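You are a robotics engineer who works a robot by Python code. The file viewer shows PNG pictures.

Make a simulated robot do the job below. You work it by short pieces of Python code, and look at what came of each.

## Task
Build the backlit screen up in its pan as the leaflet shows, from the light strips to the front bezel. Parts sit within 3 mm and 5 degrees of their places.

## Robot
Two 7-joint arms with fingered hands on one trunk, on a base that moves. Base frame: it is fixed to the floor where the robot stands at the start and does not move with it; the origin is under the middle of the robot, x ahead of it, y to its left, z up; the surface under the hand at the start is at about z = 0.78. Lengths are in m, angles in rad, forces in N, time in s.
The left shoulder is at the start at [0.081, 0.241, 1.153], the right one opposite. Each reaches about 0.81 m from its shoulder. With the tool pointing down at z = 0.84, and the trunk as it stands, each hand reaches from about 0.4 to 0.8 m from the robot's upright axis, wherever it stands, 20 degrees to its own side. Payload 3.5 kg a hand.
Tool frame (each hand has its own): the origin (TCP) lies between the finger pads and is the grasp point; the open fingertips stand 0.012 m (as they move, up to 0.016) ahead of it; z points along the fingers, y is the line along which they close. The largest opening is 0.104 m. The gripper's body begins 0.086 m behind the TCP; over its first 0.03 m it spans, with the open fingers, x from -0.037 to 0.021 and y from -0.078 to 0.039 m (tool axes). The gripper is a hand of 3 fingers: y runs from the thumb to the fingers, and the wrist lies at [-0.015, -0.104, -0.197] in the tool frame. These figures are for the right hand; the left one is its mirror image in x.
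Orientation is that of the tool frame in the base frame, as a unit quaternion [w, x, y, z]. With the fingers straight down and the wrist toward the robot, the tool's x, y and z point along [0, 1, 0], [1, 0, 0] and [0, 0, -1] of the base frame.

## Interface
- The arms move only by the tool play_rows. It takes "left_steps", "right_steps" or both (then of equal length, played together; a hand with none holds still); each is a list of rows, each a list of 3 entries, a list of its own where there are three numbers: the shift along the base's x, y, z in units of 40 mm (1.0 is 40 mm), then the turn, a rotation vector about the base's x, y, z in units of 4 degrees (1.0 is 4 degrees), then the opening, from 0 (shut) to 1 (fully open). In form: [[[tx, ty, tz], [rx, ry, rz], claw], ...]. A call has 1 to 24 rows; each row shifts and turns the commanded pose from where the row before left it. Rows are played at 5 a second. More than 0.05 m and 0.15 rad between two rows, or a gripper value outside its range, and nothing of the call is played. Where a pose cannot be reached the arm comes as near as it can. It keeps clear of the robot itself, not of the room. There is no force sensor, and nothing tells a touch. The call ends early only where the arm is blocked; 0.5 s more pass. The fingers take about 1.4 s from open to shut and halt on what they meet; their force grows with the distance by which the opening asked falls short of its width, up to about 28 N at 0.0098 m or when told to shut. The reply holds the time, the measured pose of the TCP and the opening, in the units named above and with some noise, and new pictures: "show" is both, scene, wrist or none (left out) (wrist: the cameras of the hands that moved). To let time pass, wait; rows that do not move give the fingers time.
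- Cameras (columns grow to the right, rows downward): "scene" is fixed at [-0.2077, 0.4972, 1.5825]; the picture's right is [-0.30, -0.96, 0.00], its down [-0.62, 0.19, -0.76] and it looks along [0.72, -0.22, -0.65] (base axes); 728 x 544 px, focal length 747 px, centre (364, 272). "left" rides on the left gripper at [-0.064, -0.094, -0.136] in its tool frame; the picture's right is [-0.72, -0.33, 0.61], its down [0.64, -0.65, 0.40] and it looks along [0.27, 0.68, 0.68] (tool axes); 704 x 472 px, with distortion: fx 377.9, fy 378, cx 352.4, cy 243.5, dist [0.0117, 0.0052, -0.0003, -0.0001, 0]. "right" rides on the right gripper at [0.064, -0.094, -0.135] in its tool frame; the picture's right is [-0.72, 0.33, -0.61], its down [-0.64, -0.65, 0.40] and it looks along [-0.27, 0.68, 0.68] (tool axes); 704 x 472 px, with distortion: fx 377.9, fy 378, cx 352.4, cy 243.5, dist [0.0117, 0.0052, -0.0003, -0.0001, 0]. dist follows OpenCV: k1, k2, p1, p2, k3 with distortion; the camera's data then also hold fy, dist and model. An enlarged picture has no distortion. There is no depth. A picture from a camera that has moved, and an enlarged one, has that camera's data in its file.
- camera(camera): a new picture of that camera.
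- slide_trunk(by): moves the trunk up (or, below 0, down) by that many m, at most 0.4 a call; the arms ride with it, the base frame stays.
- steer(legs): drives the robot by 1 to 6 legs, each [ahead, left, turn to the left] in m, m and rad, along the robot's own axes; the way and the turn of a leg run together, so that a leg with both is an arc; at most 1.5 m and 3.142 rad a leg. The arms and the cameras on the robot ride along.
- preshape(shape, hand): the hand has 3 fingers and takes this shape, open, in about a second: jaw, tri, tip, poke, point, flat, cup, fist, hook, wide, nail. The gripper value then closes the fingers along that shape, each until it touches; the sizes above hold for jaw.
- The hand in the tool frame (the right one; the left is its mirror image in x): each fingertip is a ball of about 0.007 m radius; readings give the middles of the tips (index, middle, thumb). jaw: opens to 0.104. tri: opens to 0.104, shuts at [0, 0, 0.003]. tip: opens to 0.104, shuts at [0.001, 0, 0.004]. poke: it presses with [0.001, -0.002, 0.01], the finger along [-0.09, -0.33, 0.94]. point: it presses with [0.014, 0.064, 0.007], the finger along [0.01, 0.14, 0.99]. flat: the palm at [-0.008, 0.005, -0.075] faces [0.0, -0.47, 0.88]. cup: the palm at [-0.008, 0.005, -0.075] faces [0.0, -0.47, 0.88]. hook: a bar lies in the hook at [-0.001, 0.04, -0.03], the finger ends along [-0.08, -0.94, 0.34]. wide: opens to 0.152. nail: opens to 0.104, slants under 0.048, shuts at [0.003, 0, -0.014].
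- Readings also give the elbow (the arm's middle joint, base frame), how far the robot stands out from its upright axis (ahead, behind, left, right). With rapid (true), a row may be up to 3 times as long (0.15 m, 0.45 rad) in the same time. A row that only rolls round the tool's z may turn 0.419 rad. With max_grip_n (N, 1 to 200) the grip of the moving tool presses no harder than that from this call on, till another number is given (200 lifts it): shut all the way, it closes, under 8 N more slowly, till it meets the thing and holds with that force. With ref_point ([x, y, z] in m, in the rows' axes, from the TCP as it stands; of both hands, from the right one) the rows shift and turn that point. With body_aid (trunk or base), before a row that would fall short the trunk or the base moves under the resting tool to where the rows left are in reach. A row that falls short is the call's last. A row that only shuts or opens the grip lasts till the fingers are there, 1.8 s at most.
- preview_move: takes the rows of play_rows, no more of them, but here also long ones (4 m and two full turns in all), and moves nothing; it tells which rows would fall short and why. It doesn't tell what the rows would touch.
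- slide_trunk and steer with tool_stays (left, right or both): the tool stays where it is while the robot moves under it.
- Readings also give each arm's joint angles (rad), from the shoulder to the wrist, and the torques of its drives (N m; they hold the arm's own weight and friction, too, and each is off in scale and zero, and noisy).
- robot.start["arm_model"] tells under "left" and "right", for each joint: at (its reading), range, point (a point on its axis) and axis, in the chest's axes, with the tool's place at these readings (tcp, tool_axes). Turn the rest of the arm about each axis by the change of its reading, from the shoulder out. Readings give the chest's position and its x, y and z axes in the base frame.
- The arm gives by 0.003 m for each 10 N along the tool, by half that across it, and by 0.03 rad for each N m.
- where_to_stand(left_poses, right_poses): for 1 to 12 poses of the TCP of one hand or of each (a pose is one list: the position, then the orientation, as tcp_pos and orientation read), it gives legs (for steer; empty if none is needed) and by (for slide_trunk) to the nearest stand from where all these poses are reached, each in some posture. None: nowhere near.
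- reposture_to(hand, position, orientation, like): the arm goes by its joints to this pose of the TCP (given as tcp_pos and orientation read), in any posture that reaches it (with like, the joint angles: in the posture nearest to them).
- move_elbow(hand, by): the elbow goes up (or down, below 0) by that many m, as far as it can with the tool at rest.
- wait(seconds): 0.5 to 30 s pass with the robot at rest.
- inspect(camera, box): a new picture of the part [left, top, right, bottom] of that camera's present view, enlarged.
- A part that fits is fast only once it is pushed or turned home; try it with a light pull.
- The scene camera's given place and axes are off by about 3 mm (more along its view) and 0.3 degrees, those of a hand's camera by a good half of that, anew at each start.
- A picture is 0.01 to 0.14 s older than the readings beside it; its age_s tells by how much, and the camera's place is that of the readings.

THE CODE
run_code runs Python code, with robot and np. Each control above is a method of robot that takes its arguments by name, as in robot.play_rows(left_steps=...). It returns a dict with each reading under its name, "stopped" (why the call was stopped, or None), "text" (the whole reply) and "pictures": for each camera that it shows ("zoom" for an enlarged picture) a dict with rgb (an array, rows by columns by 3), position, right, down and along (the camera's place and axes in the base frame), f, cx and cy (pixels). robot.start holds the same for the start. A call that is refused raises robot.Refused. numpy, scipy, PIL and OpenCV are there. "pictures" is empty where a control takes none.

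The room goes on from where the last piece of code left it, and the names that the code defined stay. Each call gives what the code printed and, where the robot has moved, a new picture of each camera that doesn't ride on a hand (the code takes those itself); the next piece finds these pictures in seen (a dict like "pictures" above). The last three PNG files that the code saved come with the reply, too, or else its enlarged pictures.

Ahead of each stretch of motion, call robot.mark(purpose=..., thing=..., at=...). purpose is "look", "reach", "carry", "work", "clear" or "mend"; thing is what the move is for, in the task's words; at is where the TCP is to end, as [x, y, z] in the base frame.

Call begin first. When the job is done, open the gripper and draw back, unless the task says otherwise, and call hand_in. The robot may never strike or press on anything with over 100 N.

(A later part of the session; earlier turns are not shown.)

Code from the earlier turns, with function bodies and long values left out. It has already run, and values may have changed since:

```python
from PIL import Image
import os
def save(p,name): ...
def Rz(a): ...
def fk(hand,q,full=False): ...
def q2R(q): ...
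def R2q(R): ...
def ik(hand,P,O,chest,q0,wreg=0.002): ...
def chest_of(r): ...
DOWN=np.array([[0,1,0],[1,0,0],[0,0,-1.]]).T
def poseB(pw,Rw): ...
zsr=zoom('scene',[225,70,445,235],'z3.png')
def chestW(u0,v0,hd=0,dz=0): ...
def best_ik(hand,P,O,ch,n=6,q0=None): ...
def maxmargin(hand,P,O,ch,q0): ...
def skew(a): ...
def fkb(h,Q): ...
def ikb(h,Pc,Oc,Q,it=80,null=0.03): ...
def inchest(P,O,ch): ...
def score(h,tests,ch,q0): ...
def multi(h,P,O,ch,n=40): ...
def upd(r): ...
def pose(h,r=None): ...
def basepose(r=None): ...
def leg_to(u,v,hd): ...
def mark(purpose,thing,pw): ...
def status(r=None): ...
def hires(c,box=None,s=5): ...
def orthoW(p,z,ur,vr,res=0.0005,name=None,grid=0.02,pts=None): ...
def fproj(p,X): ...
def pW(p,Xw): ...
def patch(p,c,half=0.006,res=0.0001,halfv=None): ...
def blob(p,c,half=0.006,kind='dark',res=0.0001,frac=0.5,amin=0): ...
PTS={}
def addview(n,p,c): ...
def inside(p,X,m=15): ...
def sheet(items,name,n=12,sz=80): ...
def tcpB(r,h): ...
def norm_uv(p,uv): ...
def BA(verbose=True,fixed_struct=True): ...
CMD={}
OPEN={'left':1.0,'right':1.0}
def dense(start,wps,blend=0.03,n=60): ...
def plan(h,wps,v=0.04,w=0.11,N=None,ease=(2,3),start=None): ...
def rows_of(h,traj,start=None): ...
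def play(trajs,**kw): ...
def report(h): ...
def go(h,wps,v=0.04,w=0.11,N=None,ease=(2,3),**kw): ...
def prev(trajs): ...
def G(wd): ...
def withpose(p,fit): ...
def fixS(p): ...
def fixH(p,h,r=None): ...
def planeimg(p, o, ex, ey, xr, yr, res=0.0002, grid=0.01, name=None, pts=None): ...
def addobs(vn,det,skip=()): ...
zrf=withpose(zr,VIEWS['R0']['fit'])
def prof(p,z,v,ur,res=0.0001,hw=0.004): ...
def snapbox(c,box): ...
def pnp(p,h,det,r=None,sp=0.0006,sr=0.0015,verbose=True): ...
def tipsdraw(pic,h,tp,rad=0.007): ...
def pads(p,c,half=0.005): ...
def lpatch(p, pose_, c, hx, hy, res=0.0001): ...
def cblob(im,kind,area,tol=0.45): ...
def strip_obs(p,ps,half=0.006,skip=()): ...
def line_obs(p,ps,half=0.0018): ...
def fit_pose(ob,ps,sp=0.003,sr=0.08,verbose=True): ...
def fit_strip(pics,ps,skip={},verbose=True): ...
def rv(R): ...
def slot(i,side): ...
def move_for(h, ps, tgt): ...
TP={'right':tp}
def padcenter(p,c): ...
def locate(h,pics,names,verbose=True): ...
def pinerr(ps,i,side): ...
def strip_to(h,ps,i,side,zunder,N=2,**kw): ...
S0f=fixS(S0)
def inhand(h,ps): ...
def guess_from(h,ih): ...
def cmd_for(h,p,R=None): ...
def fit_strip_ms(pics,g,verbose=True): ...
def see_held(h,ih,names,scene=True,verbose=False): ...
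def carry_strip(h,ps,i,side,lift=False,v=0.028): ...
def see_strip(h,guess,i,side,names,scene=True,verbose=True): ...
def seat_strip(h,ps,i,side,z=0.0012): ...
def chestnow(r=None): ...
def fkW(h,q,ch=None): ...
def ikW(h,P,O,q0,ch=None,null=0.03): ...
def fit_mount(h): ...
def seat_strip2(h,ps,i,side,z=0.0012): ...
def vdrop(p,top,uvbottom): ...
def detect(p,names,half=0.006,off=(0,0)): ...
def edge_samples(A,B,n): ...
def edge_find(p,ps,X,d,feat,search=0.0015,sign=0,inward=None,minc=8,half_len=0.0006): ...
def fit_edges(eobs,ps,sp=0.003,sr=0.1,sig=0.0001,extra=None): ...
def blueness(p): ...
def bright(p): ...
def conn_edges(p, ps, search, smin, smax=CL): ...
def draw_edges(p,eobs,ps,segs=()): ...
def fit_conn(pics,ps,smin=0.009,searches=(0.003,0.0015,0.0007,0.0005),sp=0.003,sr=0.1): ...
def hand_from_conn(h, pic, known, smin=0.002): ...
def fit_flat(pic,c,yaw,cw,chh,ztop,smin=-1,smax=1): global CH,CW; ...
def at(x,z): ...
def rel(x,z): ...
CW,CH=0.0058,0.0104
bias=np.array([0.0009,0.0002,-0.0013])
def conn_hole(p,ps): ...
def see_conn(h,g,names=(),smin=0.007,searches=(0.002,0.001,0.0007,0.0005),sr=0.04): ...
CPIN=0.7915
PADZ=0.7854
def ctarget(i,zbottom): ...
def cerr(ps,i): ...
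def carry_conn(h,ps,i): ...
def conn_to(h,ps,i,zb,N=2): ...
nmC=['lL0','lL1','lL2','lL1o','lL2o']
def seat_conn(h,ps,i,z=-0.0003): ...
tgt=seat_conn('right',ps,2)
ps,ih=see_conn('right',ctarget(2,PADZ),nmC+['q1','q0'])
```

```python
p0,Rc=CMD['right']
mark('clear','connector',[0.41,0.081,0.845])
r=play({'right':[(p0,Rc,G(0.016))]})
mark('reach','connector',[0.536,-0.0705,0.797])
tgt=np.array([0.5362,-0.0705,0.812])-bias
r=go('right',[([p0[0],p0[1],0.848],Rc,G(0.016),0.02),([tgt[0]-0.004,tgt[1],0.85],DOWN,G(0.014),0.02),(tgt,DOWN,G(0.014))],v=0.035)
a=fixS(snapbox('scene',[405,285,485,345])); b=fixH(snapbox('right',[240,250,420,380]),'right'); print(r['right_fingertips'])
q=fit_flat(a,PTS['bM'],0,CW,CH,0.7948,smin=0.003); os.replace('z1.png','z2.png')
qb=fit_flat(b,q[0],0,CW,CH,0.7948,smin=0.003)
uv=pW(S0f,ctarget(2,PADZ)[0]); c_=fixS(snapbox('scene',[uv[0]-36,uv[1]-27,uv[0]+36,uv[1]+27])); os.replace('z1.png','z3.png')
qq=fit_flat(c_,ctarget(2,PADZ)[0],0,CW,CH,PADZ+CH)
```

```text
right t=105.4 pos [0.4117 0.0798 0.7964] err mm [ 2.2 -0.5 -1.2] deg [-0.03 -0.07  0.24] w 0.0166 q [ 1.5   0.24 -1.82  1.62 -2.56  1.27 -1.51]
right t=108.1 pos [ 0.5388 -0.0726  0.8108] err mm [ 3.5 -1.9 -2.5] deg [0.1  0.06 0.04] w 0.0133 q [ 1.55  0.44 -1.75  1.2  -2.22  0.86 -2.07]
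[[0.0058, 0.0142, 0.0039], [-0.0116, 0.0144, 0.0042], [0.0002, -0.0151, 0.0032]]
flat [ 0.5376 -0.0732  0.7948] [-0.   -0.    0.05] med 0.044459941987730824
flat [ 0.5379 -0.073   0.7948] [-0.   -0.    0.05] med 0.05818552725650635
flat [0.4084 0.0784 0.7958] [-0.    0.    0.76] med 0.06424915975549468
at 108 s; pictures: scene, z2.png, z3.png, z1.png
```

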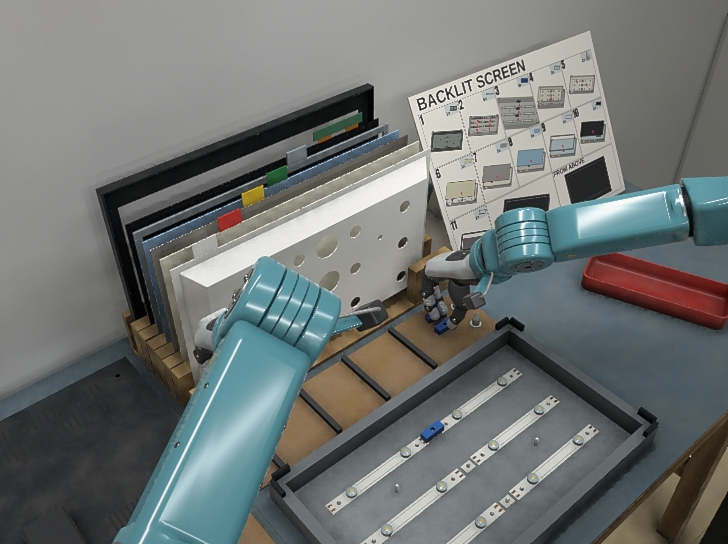

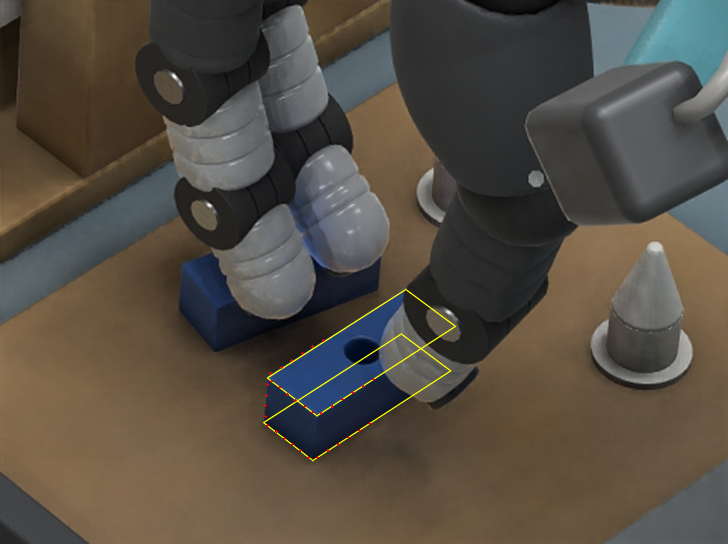

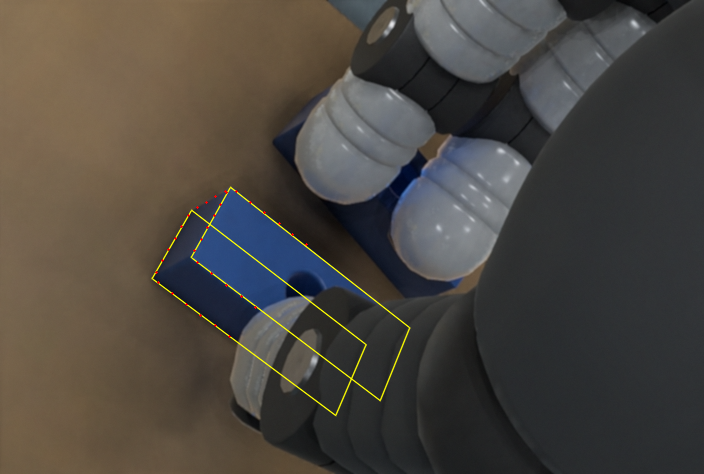

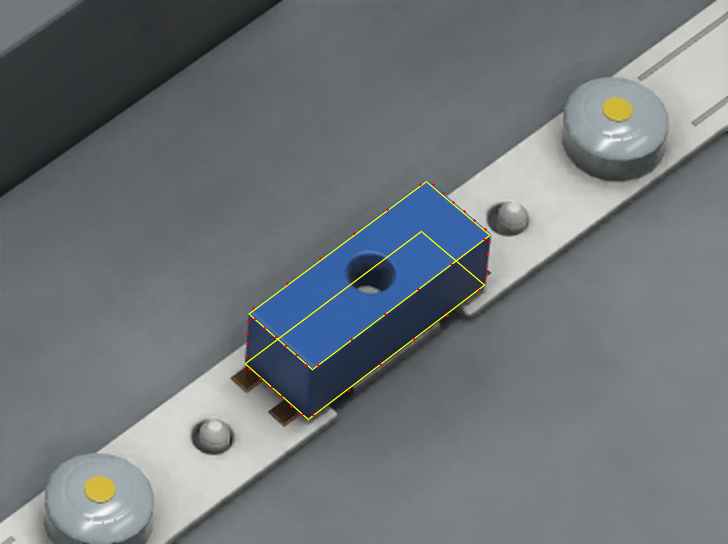

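```python
p0,Rc=CMD['right']; g=OPEN['right']; pc=p0+[-0.0018,0.0021,-0.0143]
tr=[(np.array([pc[0],pc[1],p0[2]-0.002]),Rc,g),(pc+[0,0,0.008],Rc,g),(pc+[0,0,0.004],Rc,g),(pc+[0,0,0.001],Rc,g),(pc,Rc,g)]
r=play({'right':tr}); print(r['right_fingertips'])
a=fixS(snapbox('scene',[410,295,480,347])); b=fixH(snapbox('right',[240,250,420,380]),'right')
q=fit_flat(a,PTS['bM'],0,CW,CH,0.7948,smin=0.008); os.replace('z1.png','z2.png')
qb=fit_flat(b,q[0],0,CW,CH,0.7948,smin=0.006)
```

```text
right t=109.5 pos [ 0.5334 -0.0687  0.7992] err mm [-0.1 -0.1  0.2] deg [-0.03 -0.16  0.04] w 0.0133 q [ 1.53  0.44 -1.76  1.19 -2.26  0.84 -2.05]
[[0.0058, 0.0142, 0.0039], [-0.0108, 0.0135, 0.004], [0.0002, -0.0151, 0.0032]]
flat [ 0.5343 -0.0731  0.7948] [-0.    0.   -0.34] med 0.04961951754676322
flat [ 0.5327 -0.0732  0.7948] [-0.   -0.    0.13] med 0.062122580640041204
at 110 s; pictures: scene, z2.png, z1.png
```

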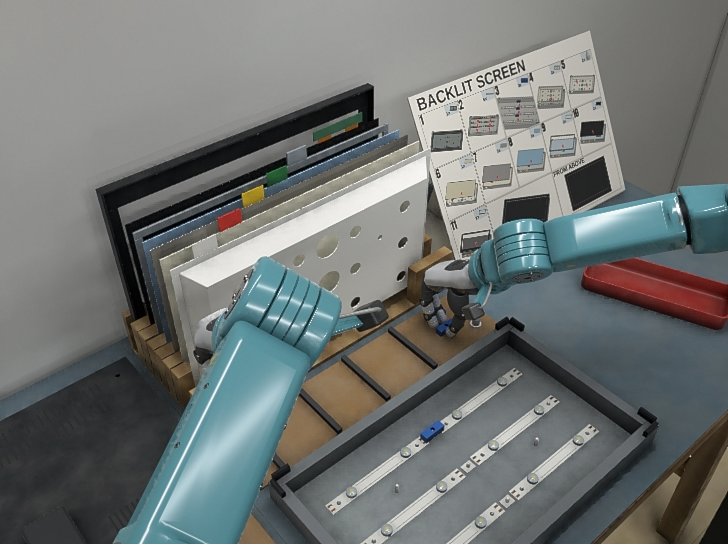

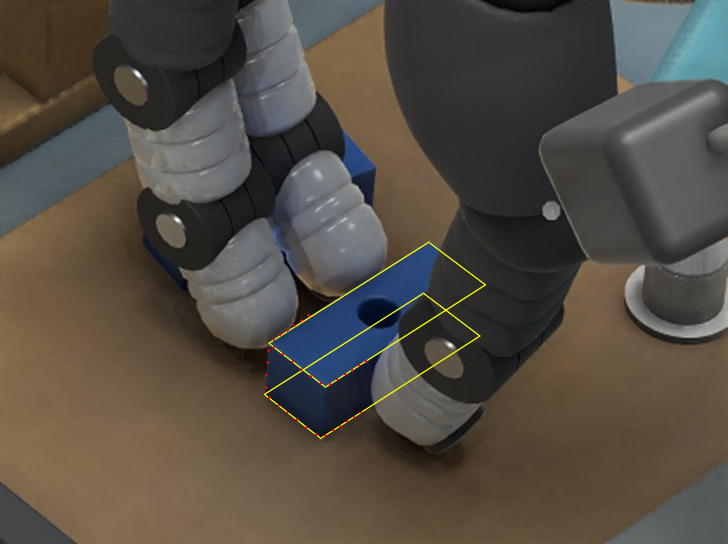

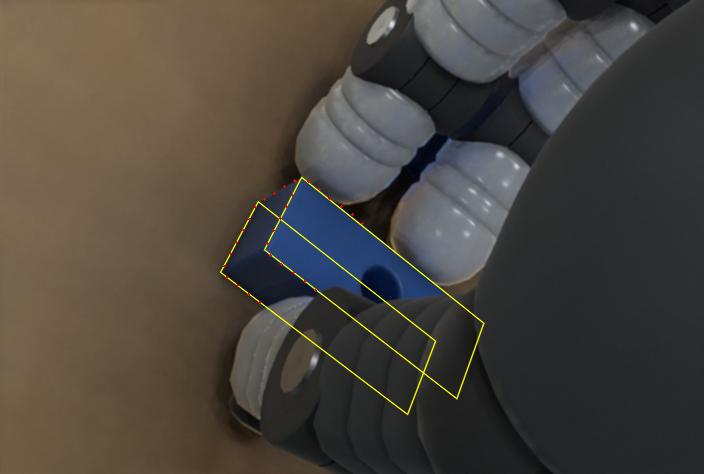

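```python
p0,Rc=CMD['right']; pc=p0+[0.0002,-0.0008,-0.0023]
r=play({'right':[(pc,Rc,g),(pc,Rc,g),(pc,Rc,0.0)]},max_grip_n=6)
ps,ih=see_conn('right',(q[0],np.eye(3)))
```

```text
right t=110.8 pos [ 0.5353 -0.0691  0.7978] err mm [1.6 0.3 1.1] deg [-0.06 -0.32  0.04] w 0.0091 q [ 1.52  0.43 -1.76  1.19 -2.26  0.84 -2.05]
conn [ 0.5342 -0.0741  0.7938] [-0.14  0.19 -2.3 ] holes [np.float64(0.6)] med res 0.058 
 in hand [-0.005  -0.0011  0.004 ] [ 0.51 -0.08  2.34] [[0.0064, 0.0113, 0.0034], [-0.0105, 0.0117, 0.0027], [0.0001, -0.0118, 0.0031]]
at 111 s; pictures: scene, z1.png, z2.png
```

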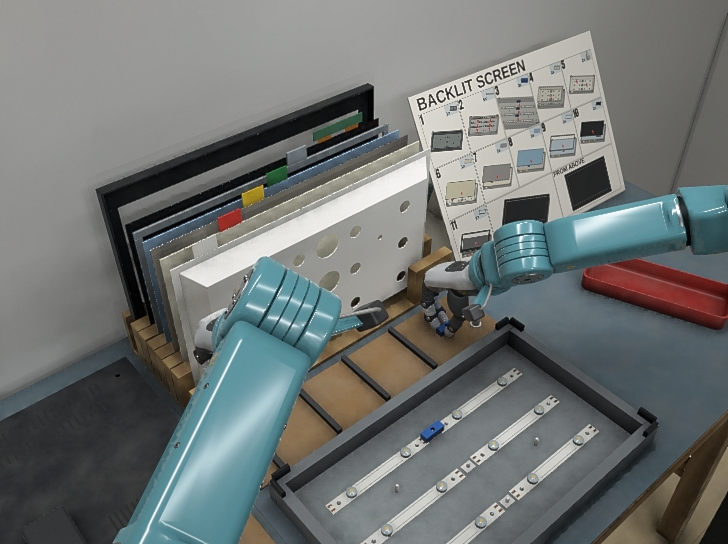

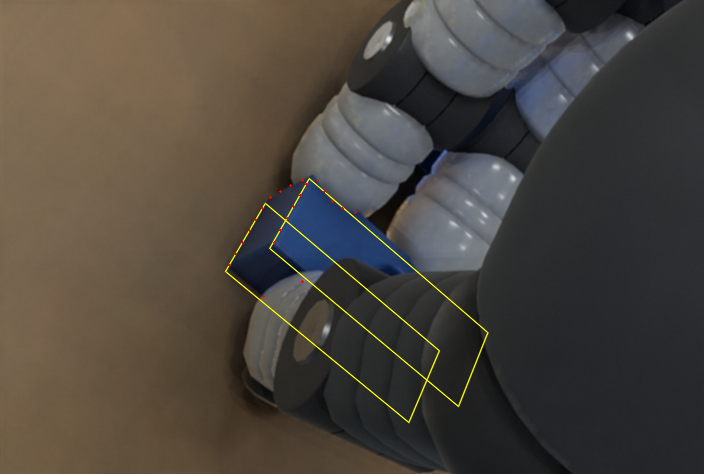

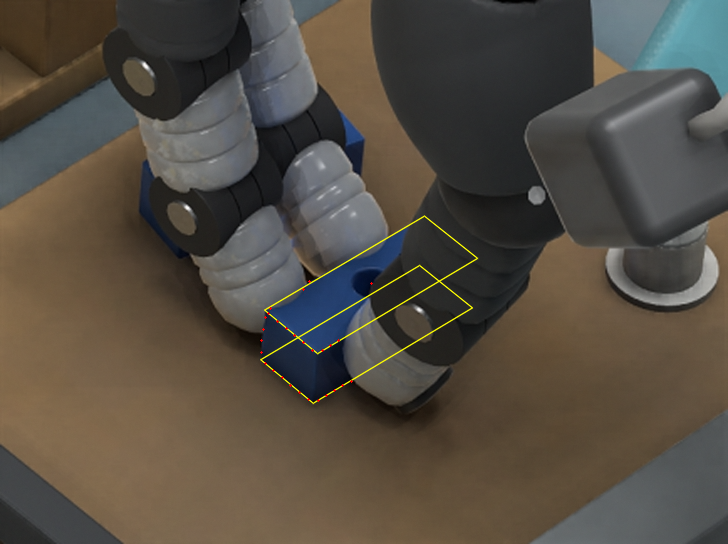

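```python
mark('carry','connector',[0.345,0.083,0.799])
p0,Rc=CMD['right']
r=go('right',[(p0+[-0.002,0,0.014],Rc,0)],N=3,ease=(1,0))
ps,ih=see_conn('right',guess_from('right',(np.array([-0.0045,-0.0012,0.0034]),ih[1])))
```

```text
right t=111.9 pos [ 0.5325 -0.0701  0.8086] err mm [ 0.8 -0.7 -2.1] deg [-0.1  -0.06  0.04] w 0.009 q [ 1.55  0.45 -1.75  1.23 -2.25  0.87 -2.05]
conn [ 0.5322 -0.0751  0.8048] [ 0.48  1.63 -1.84] holes [np.float64(0.56)] med res 0.073 
 in hand [-0.005  -0.0003  0.0038] [1.7  0.57 1.87] [[0.0064, 0.0113, 0.0034], [-0.0105, 0.0117, 0.0027], [0.0001, -0.0118, 0.0031]]
at 112 s; pictures: scene, z1.png, z2.png
```

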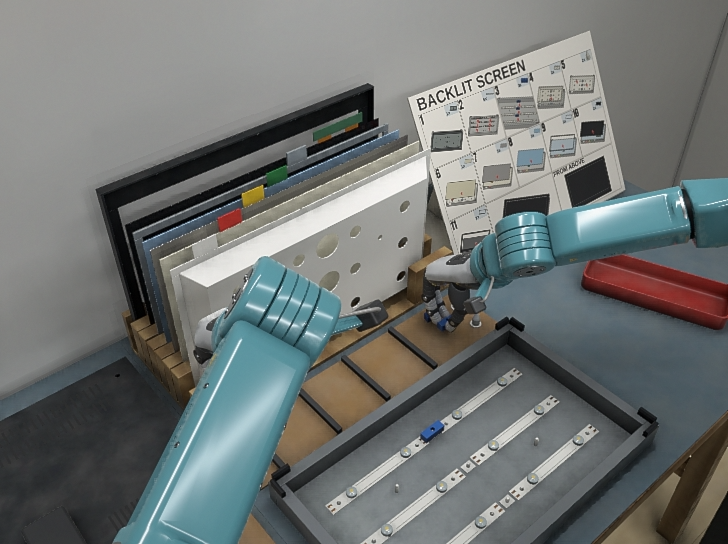

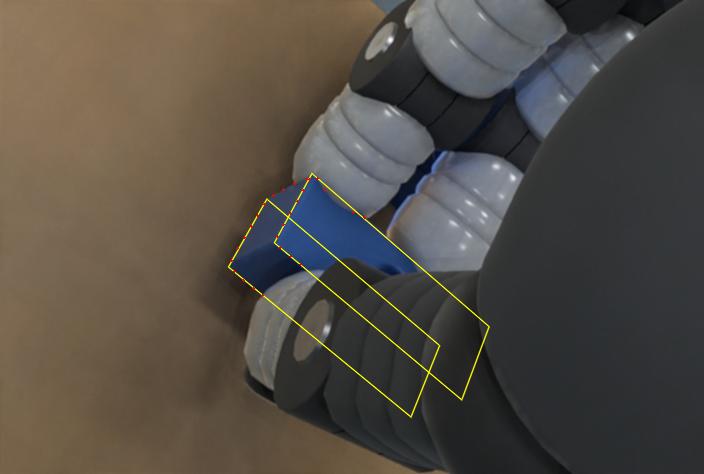

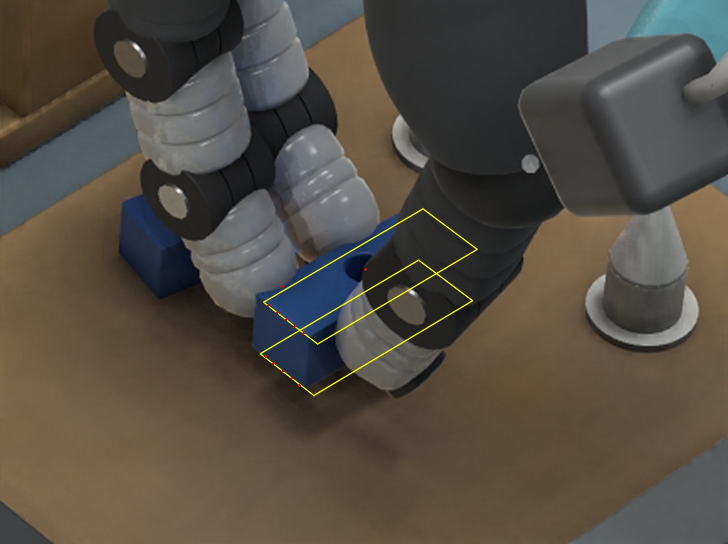

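```python
ih=(np.array([-0.0046,-0.001,0.0036]),ih[1]); TP['right']=(CMD['right'][0]+np.array([0.0007,0,-0.0007]),CMD['right'][1])
ps=(TP['right'][0]+TP['right'][1]@ih[0],TP['right'][1]@ih[1])
tgt=ctarget(1,CPIN+0.0025); pc,Rc=move_for('right',ps,tgt); p0,R0_=CMD['right']
go('right',[([p0[0],p0[1],0.846],R0_,0,0.015),([pc[0]+0.003,pc[1],0.844],Rc,0,0.02),(pc,Rc,0)],v=0.028,ease=(2,3))
ps,ih=see_conn('right',tgt,nmC+['q0']); cerr(ps,1)
```

```text
right t=115.4 pos [0.3448 0.0836 0.8078] err mm [ 1.8  0.1 -0.9] deg [ 0.12  0.3  -0.1 ] w 0.0083 q [ 1.49  0.28 -1.83  1.88 -2.58  1.44 -1.39]
pnp {'lL1': 0.08, 'lL0': 0.04, 'lL2': 0.17, 'lL1o': 0.08} 
  tcp [0.344  0.0834 0.8073] vs reading mm [-0.83 -0.2  -0.54] vs cmd mm [ 0.94 -0.15 -1.42] rot vs cmd deg [ 0.03  0.28 -0.11]
conn [0.3427 0.0787 0.8048] [ 0.21 -0.31 -0.67] holes [np.float64(1.0)] med res 0.074 
 in hand [-0.0047 -0.0015  0.0025] [1.11 0.74 2.36] [[0.0064, 0.0113, 0.0034], [-0.0108, 0.0108, 0.0045], [0.0001, -0.0118, 0.0031]]
  bottom of hole vs pin du,dv mm [-0.26 -0.17] over pin top 2.89 over pad 8.99 deg [ 0.21 -0.31 -0.67]
at 115 s; pictures: scene, z1.png, z2.png
```

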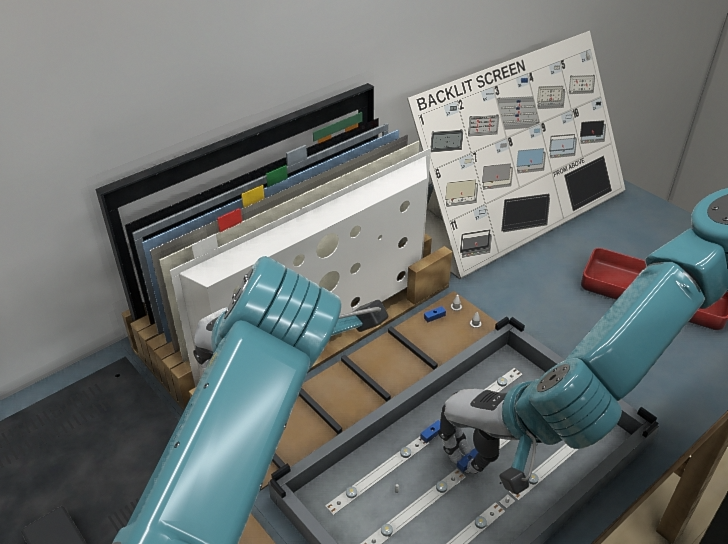

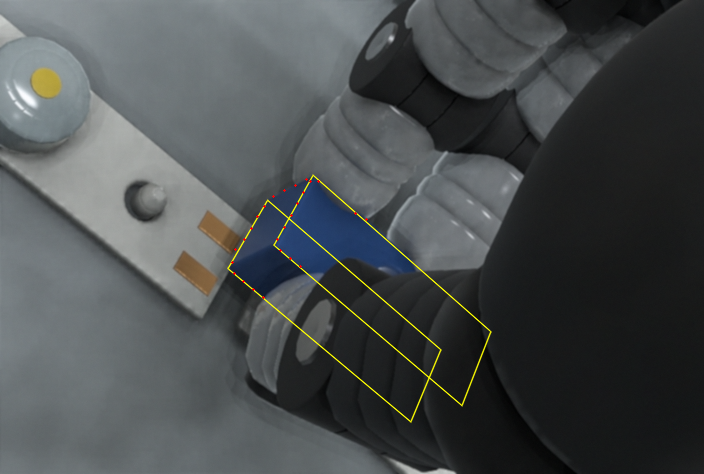

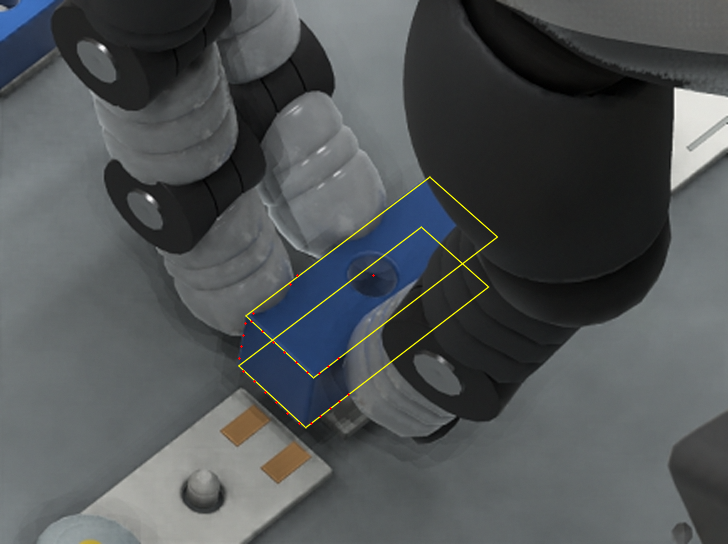

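```python
ps_=(ps[0]+np.array([0.0003,-0.0003,-0.0006]),ps[1])
tgt=seat_conn('right',ps_,1,z=-0.0003)
ps,ih=see_conn('right',ctarget(1,PADZ),nmC+['q0']); cerr(ps,1)
```

```text
right t=116.5 pos [0.3449 0.0843 0.7987] err mm [ 1.8  0.2 -1.3] deg [-0.22  0.18  0.02] w 0.0067 q [ 1.48  0.27 -1.83  1.86 -2.58  1.42 -1.4 ]
pnp {'lL1': 0.06, 'lL0': 0.06, 'lL2': 0.06} 
  tcp [0.3446 0.0839 0.8005] vs reading mm [-0.24 -0.34  1.8 ] vs cmd mm [ 1.59 -0.19  0.53] rot vs cmd deg [-0.21  0.19  0.07]
conn [0.3433 0.0789 0.798 ] [-0.93  0.63  1.35] holes [np.float64(1.0)] med res 0.074 
 in hand [-0.0049 -0.0016  0.0025] [1.84 0.07 1.09] [[0.0064, 0.0113, 0.0034], [-0.0108, 0.0108, 0.0045], [-0.0014, -0.0119, 0.004]]
  bottom of hole vs pin du,dv mm [ 0.19 -0.13] over pin top -3.85 over pad 2.25 deg [-0.93  0.63  1.35]
at 116 s; pictures: scene, z1.png, z2.png
```

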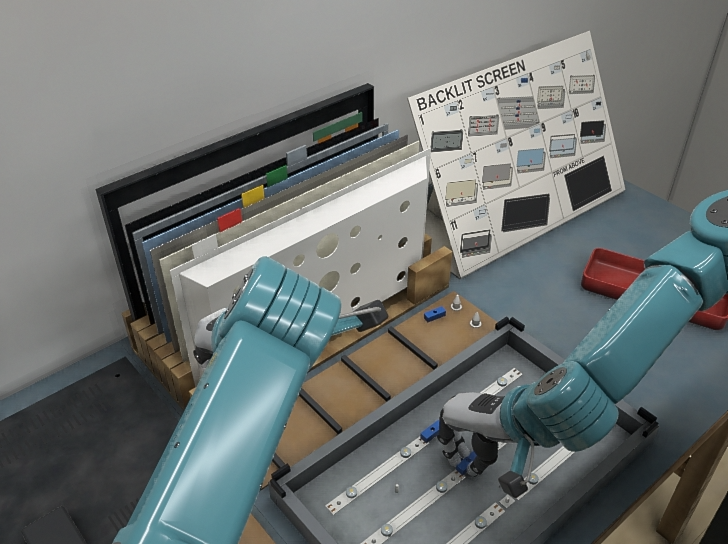

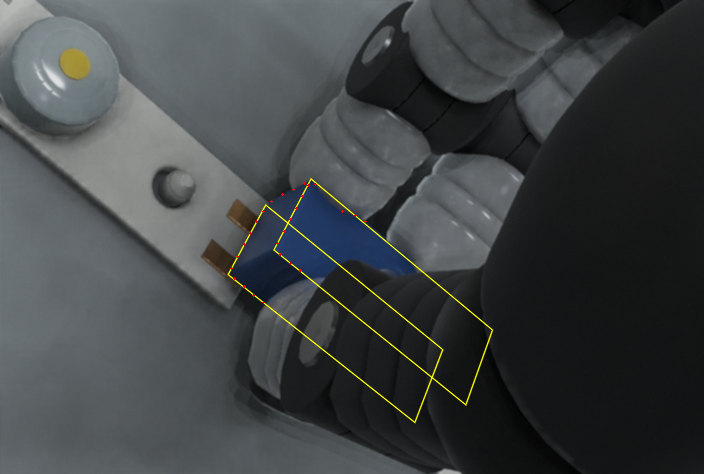

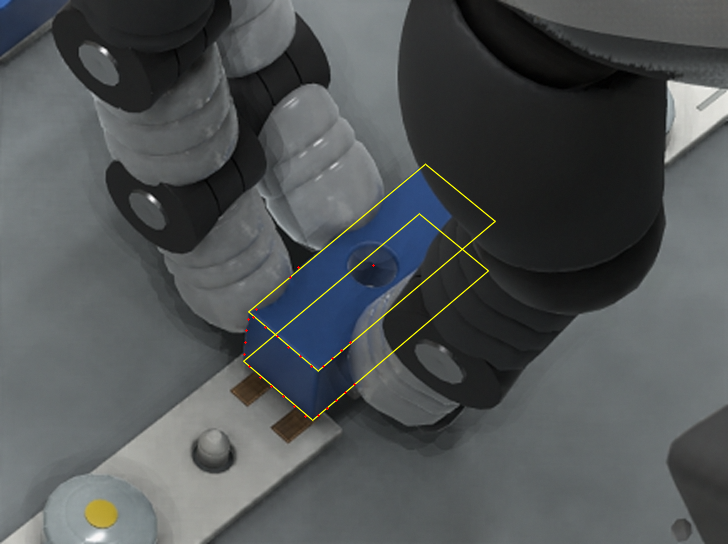

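```python
p0,Rc=CMD['right']; Rc=Rz(np.radians(-1.0))@Rc; pc=p0+[-0.0002,0,-0.0016]
r=play({'right':[(pc,Rc,0.),(pc,Rc,0.)]})
ps,ih=see_conn('right',ctarget(1,PADZ),nmC+['q0']); cerr(ps,1)
os.replace('z2.png','z3.png')
a=fixS(snapbox('scene',[405,285,485,345])); qF=fit_flat(a,PTS['bF']+[0.002,0,0],np.radians(-8),CW,CH,0.7948)
sb=fixS(snapbox('scene',[395,235,475,320]))
ims=[planeimg(p_,[0.604,0,0],[0,-1,0],[0,0,1],(0.04,0.16),(0.77,0.88),0.0003) for p_ in (sb,zrf)]
Image.fromarray(np.hstack(ims)).save('o1.png')
```

```text
right t=116.9 pos [0.3441 0.0843 0.7989] err mm [1.3 0.1 0.5] deg [-0.05  0.15  0.2 ] w 0.0066 q [ 1.48  0.27 -1.83  1.86 -2.59  1.43 -1.39]
pnp {'lL1': 0.07, 'lL0': 0.01, 'lL2': 0.08} 
  tcp [0.3445 0.0842 0.7997] vs reading mm [ 0.37 -0.07  0.8 ] vs cmd mm [1.65 0.07 1.33] rot vs cmd deg [-0.04  0.14  0.11]
conn [0.3431 0.079  0.7974] [-0.52  0.43  1.73] holes [np.float64(0.98)] med res 0.06 
 in hand [-0.0051 -0.0015  0.0024] [ 1.67  0.33 -0.24] [[0.0064, 0.0113, 0.0034], [-0.0108, 0.0108, 0.0045], [-0.0014, -0.0119, 0.004]]
  bottom of hole vs pin du,dv mm [ 0.08 -0.01] over pin top -4.53 over pad 1.57 deg [-0.52  0.43  1.73]
flat [ 0.5656 -0.0802  0.7948] [ -0.    -0.   -12.18] med 0.056965695341946725
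at 117 s; pictures: scene, z3.png, z1.png, o1.png
```

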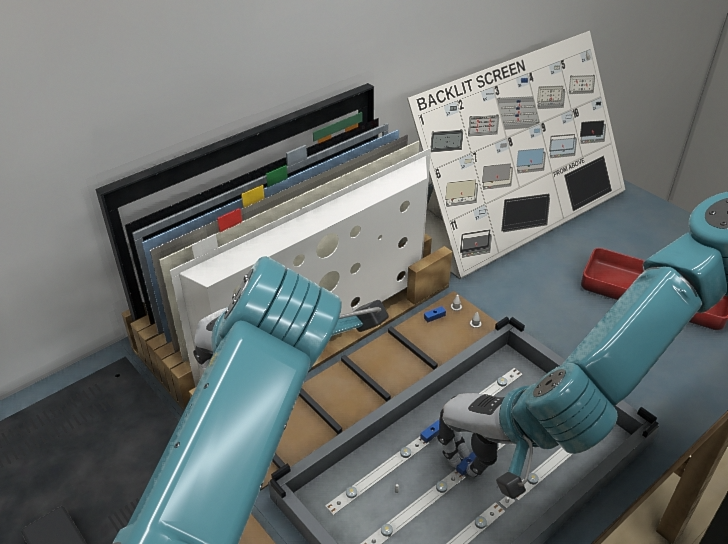

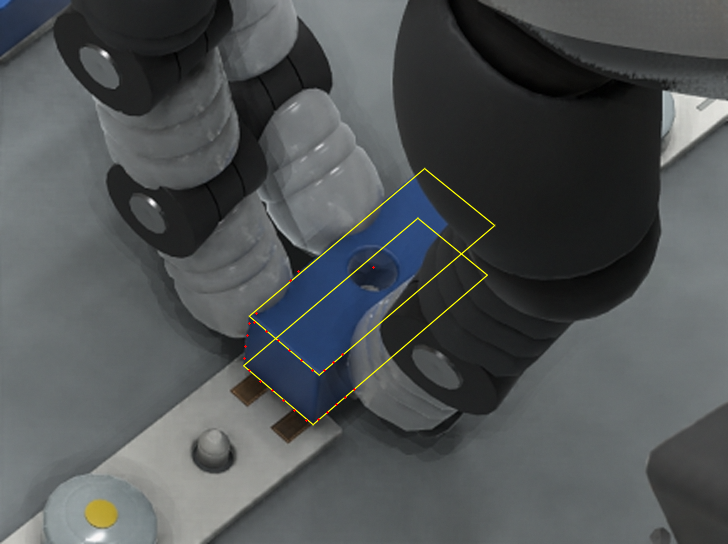

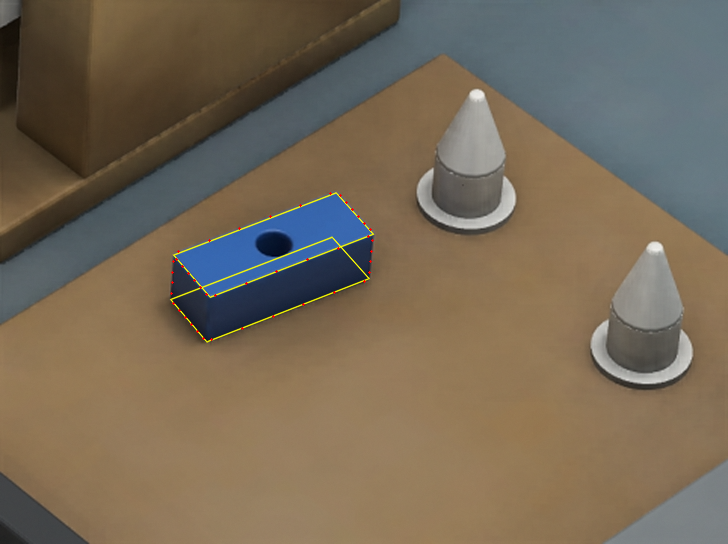

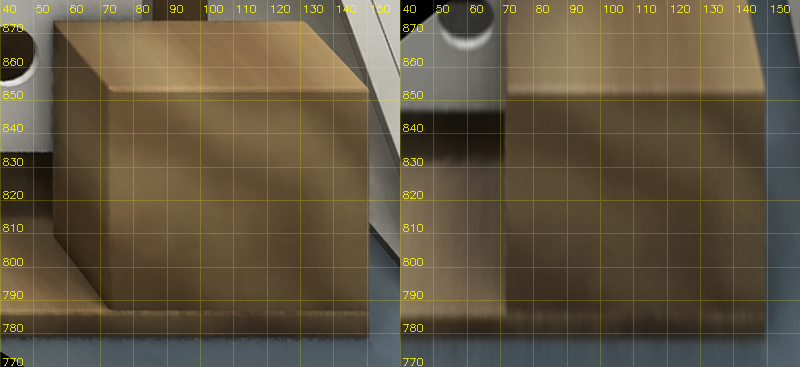

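```python
p0,Rc=CMD['right']
mark('clear','connector',[0.345,0.084,0.845])
r=play({'right':[(p0+[0,0,0.0005],Rc,G(0.017))]})
yaw=np.radians(-12.2); Rg=Rz(yaw)@DOWN; gp=qF[0]+Rz(yaw)@np.array([0.0148-0.032,0.003,0]); print(gp)
mark('reach','connector',[gp[0],gp[1],0.797])
bias=np.array([0.001,-0.0003,-0.0008]); tgt=np.array([gp[0],gp[1],0.812])-bias
r=go('right',[([p0[0],p0[1],0.85],Rc,G(0.017),0.02),([tgt[0]-0.006,tgt[1],0.855],Rg,G(0.05),0.02),(tgt,Rg,G(0.05))],v=0.035)
a=fixS(snapbox('scene',[395,265,495,340])); b=fixH(snapbox('right',[220,210,440,380]),'right'); print(r['right_fingertips'])
Image.fromarray(tipsdraw(a,'right',pose('right'))).save('z2.png')
qb=fit_flat(b,qF[0],yaw,CW,CH,0.7948,smin=0.003); os.replace('z1.png','z3.png')
uv=pW(S0f,ctarget(1,PADZ)[0]); c_=fixS(snapbox('scene',[uv[0]-36,uv[1]-27,uv[0]+36,uv[1]+27]))
qq=fit_flat(c_,ctarget(1,PADZ)[0],0,CW,CH,PADZ+CH)
```

```text
right t=118.2 pos [0.3446 0.0845 0.7974] err mm [ 1.8  0.4 -1.5] deg [-0.11  0.24  0.04] w 0.0158 q [ 1.48  0.27 -1.83  1.86 -2.59  1.43 -1.39]
[ 0.5494 -0.0736  0.7948]
right t=121.4 pos [ 0.5505 -0.0736  0.8236] err mm [ 2.1 -0.3 10.8] deg [-0.42 -2.67 -0.47] w 0.0478 q [ 1.54  0.38 -1.72  1.14 -2.34  1.   -1.83]
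[[0.006, 0.0321, 0.0038], [-0.0114, 0.0284, 0.0045], [-0.0006, -0.0333, 0.0034]]
flat [ 0.5668 -0.0812  0.7948] [ -0.    -0.   -12.34] med 0.05914530362552047
flat [0.3433 0.0785 0.7958] [-0.    0.    1.78] med 0.061171247072561115
at 121 s; pictures: scene, z2.png, z3.png, z1.png
```

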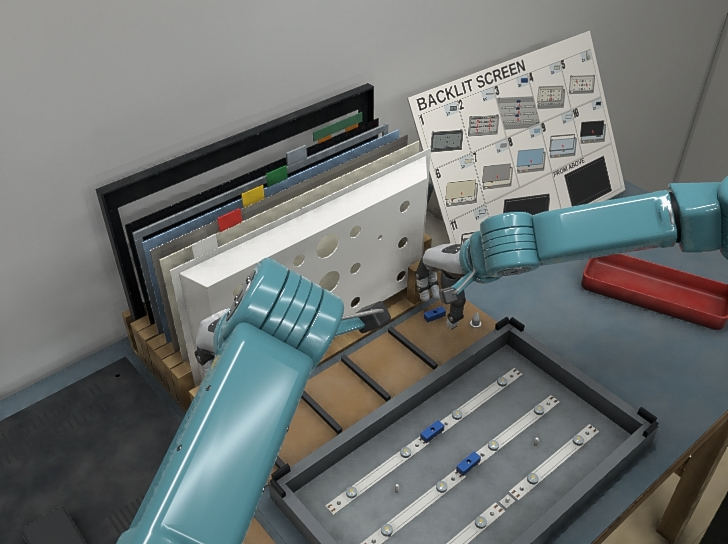

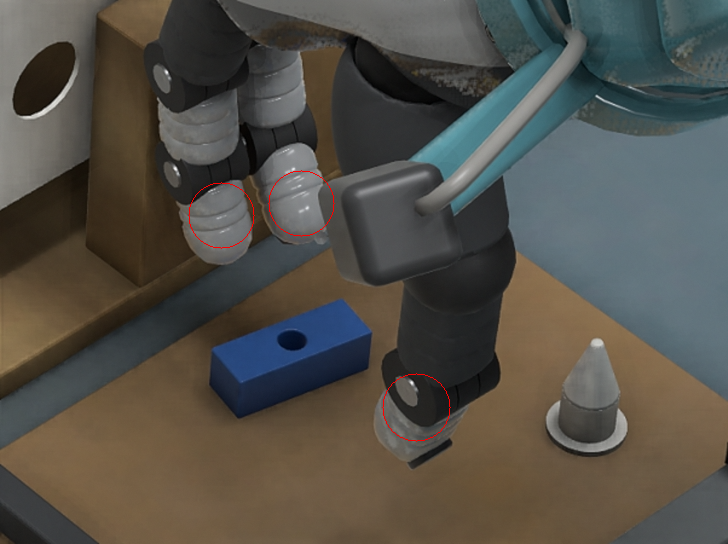

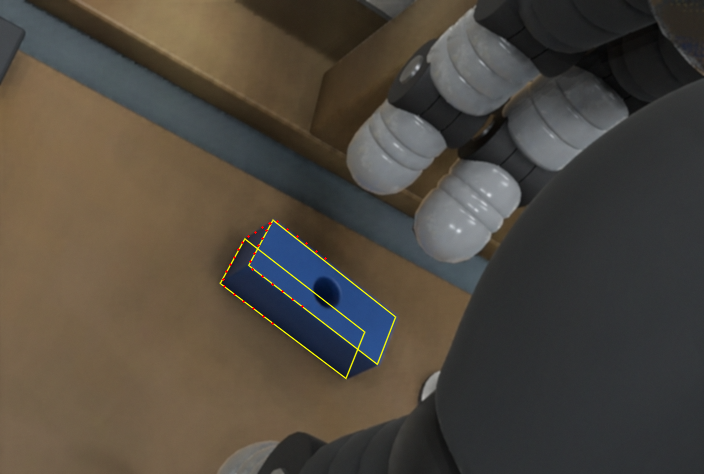

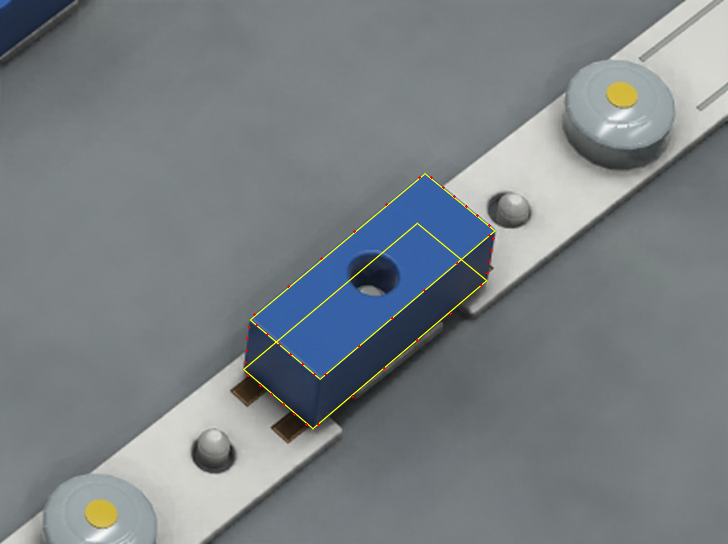

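```python
mark('mend','connector',[0.551,-0.074,0.813])
p0,Rc=CMD['right']
r=play({'right':[(p0+[-0.001,0,0.008],Rc,G(0.05)),(p0+[-0.004,0,0.015],Rc,G(0.04)),(p0+[-0.003,0,0.015],Rc,G(0.028)),(p0+[-0.001,0,0.012],Rc,G(0.016)),(p0+[0,0,0.006],Rc,G(0.016)),(p0+[0,0,0.002],Rc,G(0.016))]})
print(r['right_fingertips'],r['chest position'],r['robot x, y, heading']); status()
a=fixS(snapbox('scene',[395,265,495,340])); b=fixH(snapbox('right',[220,230,420,380]),'right')
Image.fromarray(tipsdraw(a,'right',pose('right'))).save('z2.png')
qb=fit_flat(b,qF[0],yaw,CW,CH,0.7948,smin=0.003)
zsr3=snapbox('scene',[225,70,445,235]); a_=np.asarray(zsr['rgb']).astype(float); b_=np.asarray(zsr3['rgb']).astype(float)
Image.fromarray(np.dstack([a_.mean(2),b_.mean(2),b_.mean(2)]).astype(np.uint8)).save('o1.png')
```

```text
right t=123.7 pos [ 0.5506 -0.0743  0.8139] err mm [ 2.2 -1.  -0.9] deg [-0.05  0.1   0.01] w 0.0182 q [ 1.54  0.36 -1.72  1.1  -2.28  0.99 -1.9 ]
[[0.0054, 0.0133, 0.0027], [-0.0108, 0.015, 0.0036], [0.0004, -0.0149, 0.002]] [-0.1034, 0.0605, 1.156] [-0.16, 0.0404, 0.393]
t 123.7 base [-0.1314  0.0998 -0.0095] chest [-0.1034, 0.0605, 1.156]
left [0.4405 0.3204 1.0191] rot vs DOWN deg [-0.03 -0.16 -0.22] w 0.0279 q [1.749, 0.888, -1.37, 1.878, 1.094, -1.407, 0.997]
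right [ 0.5506 -0.0743  0.8139] rot vs DOWN deg [ -0.06   0.1  -12.19] w 0.0182 q [1.539, 0.361, -1.716, 1.1, -2.278, 0.993, -1.902]
flat [ 0.5663 -0.0808  0.7948] [ -0.    -0.   -12.69] med 0.05728223939900951
at 124 s; pictures: scene, z2.png, z1.png, o1.png
```

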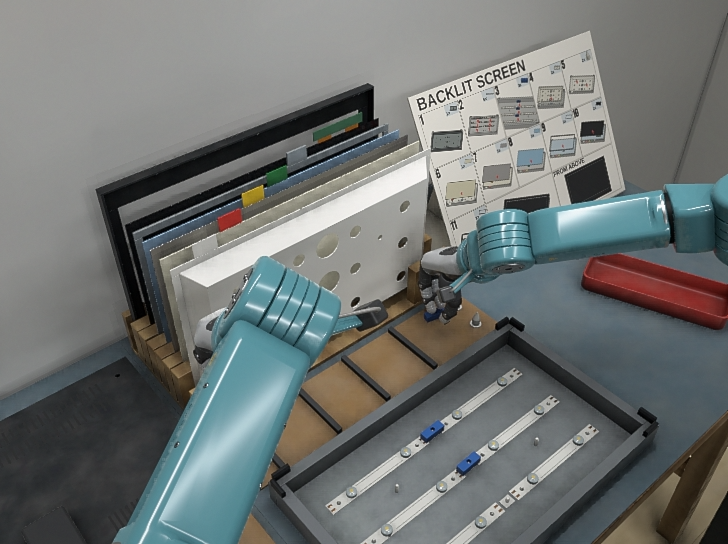

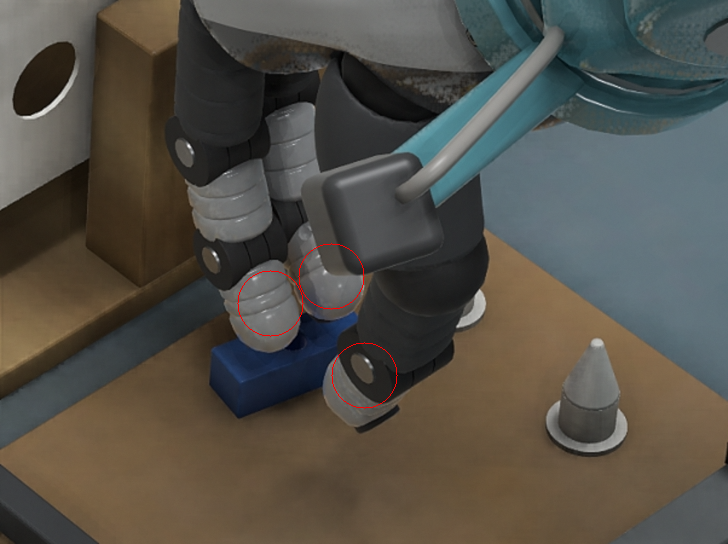

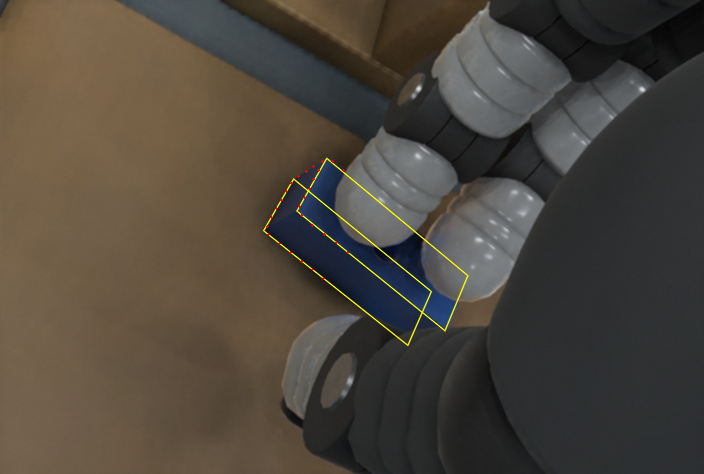

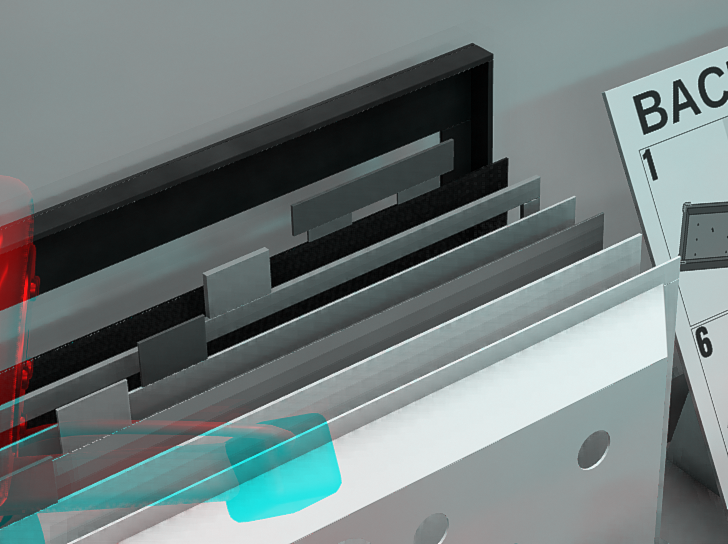

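```python
p0,Rc=CMD['right']; g=OPEN['right']; Rb=Rz(yaw)
def rel(x,y,z): return p0+Rb@np.array([x,y,0])+[0,0,z]
mark('work','connector',[0.538,-0.07,0.805])
tr=[(rel(*w),Rc,g) for w in ((0.003,-0.0003,-0.003),(0.004,-0.0003,-0.007),(0.004,-0.0003,-0.009),(0.003,-0.0003,-0.0092),(-0.001,0,-0.0092),(-0.005,0,-0.0092),(-0.009,0,-0.0092),(-0.011,0,-0.0092),(-0.011,0,-0.006),(-0.009,0,-0.002),(-0.003,0,-0.001),(0.002,0,-0.001))]
r=play({'right':tr}); print(r['right_fingertips'])
a=fixS(snapbox('scene',[400,285,480,345])); b=fixH(snapbox('right',[220,230,420,380]),'right')
save(a,'z3.png')
q=fit_flat(a,qF[0]+Rb@np.array([-0.014,0,0]),yaw,CW,CH,0.7948,smin=0.005); os.replace('z1.png','z2.png')
qb=fit_flat(b,q[0],yaw,CW,CH,0.7948,smin=0.003)
```

```text
right t=126.4 pos [ 0.5518 -0.0735  0.8159] err mm [1.5 0.2 2.1] deg [-0.05  0.1  -0.15] w 0.0165 q [ 1.54  0.36 -1.71  1.09 -2.27  0.99 -1.91]
[[0.0065, 0.0142, 0.0038], [-0.0111, 0.0151, 0.0035], [-0.0008, -0.016, 0.0028]]
flat [ 0.5523 -0.0765  0.7948] [ -0.    -0.   -11.85] med 0.05780592739101089
flat [ 0.5534 -0.0765  0.7948] [ -0.     0.   -11.64] med 0.040723309569530707
at 126 s; pictures: scene, z3.png, z2.png, z1.png
```

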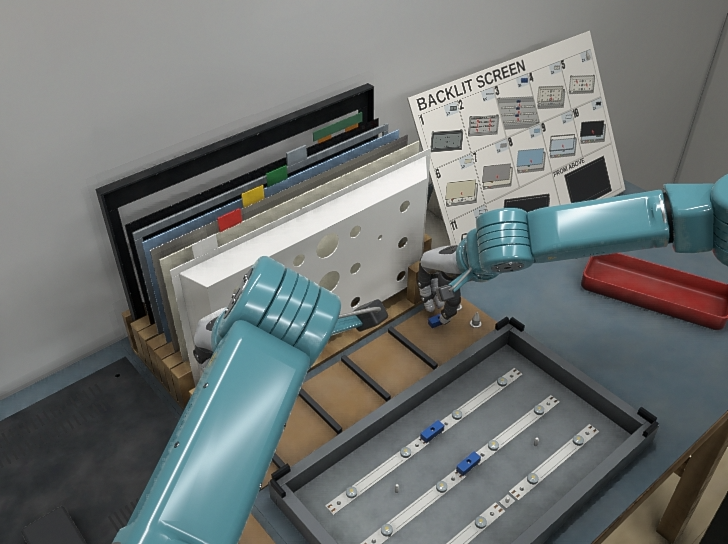

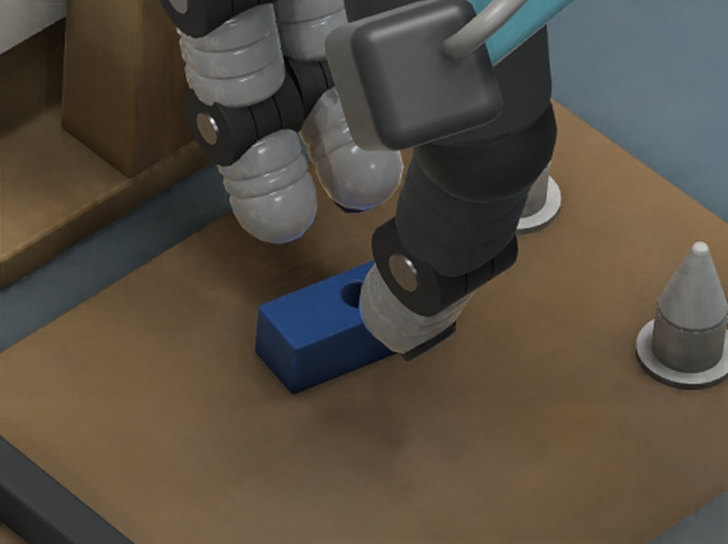

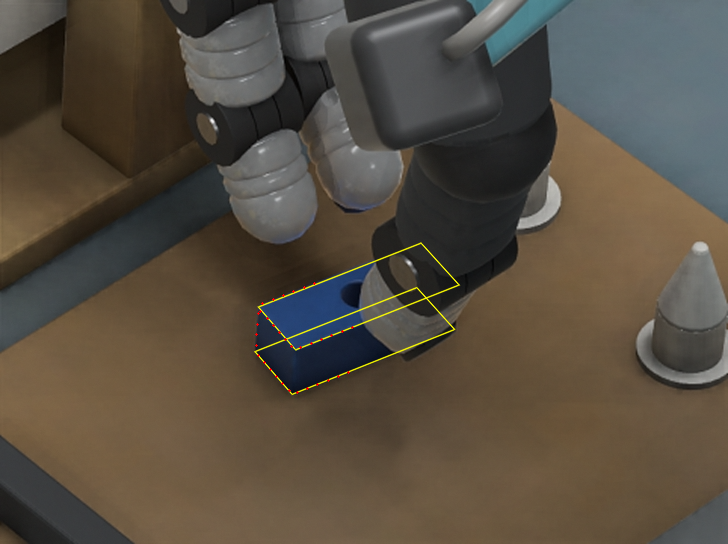

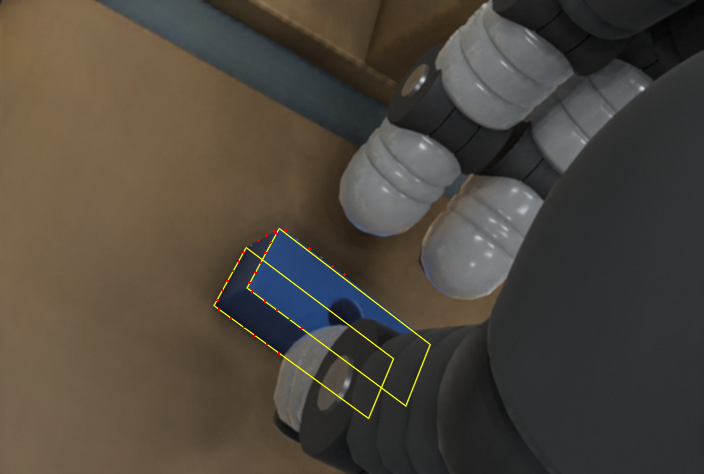

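```python
p0,Rc=CMD['right']; pc=p0+[0.002,0,-0.0178]
mark('reach','connector',[0.5535,-0.074,0.7965])
tr=[(np.array([pc[0],pc[1],p0[2]-0.004]),Rc,g),(pc+[0,0,0.008],Rc,g),(pc+[0,0,0.003],Rc,g),(pc,Rc,g),(pc,Rc,g)]
r=play({'right':tr}); print(r['right_fingertips'])
save(snapbox('scene',[405,295,475,347]),'z2.png'); save(snapbox('right',[240,250,420,380]),'z1.png')
```

```text
right t=127.7 pos [ 0.5552 -0.0729  0.7955] err mm [ 2.9  0.8 -0.5] deg [-0.05  0.1  -0.15] w 0.0165 q [ 1.51  0.33 -1.72  1.02 -2.28  0.95 -1.92]
[[0.0065, 0.0142, 0.0038], [-0.0111, 0.0151, 0.0035], [-0.0008, -0.016, 0.0028]]
at 128 s; pictures: scene, z2.png, z1.png
```

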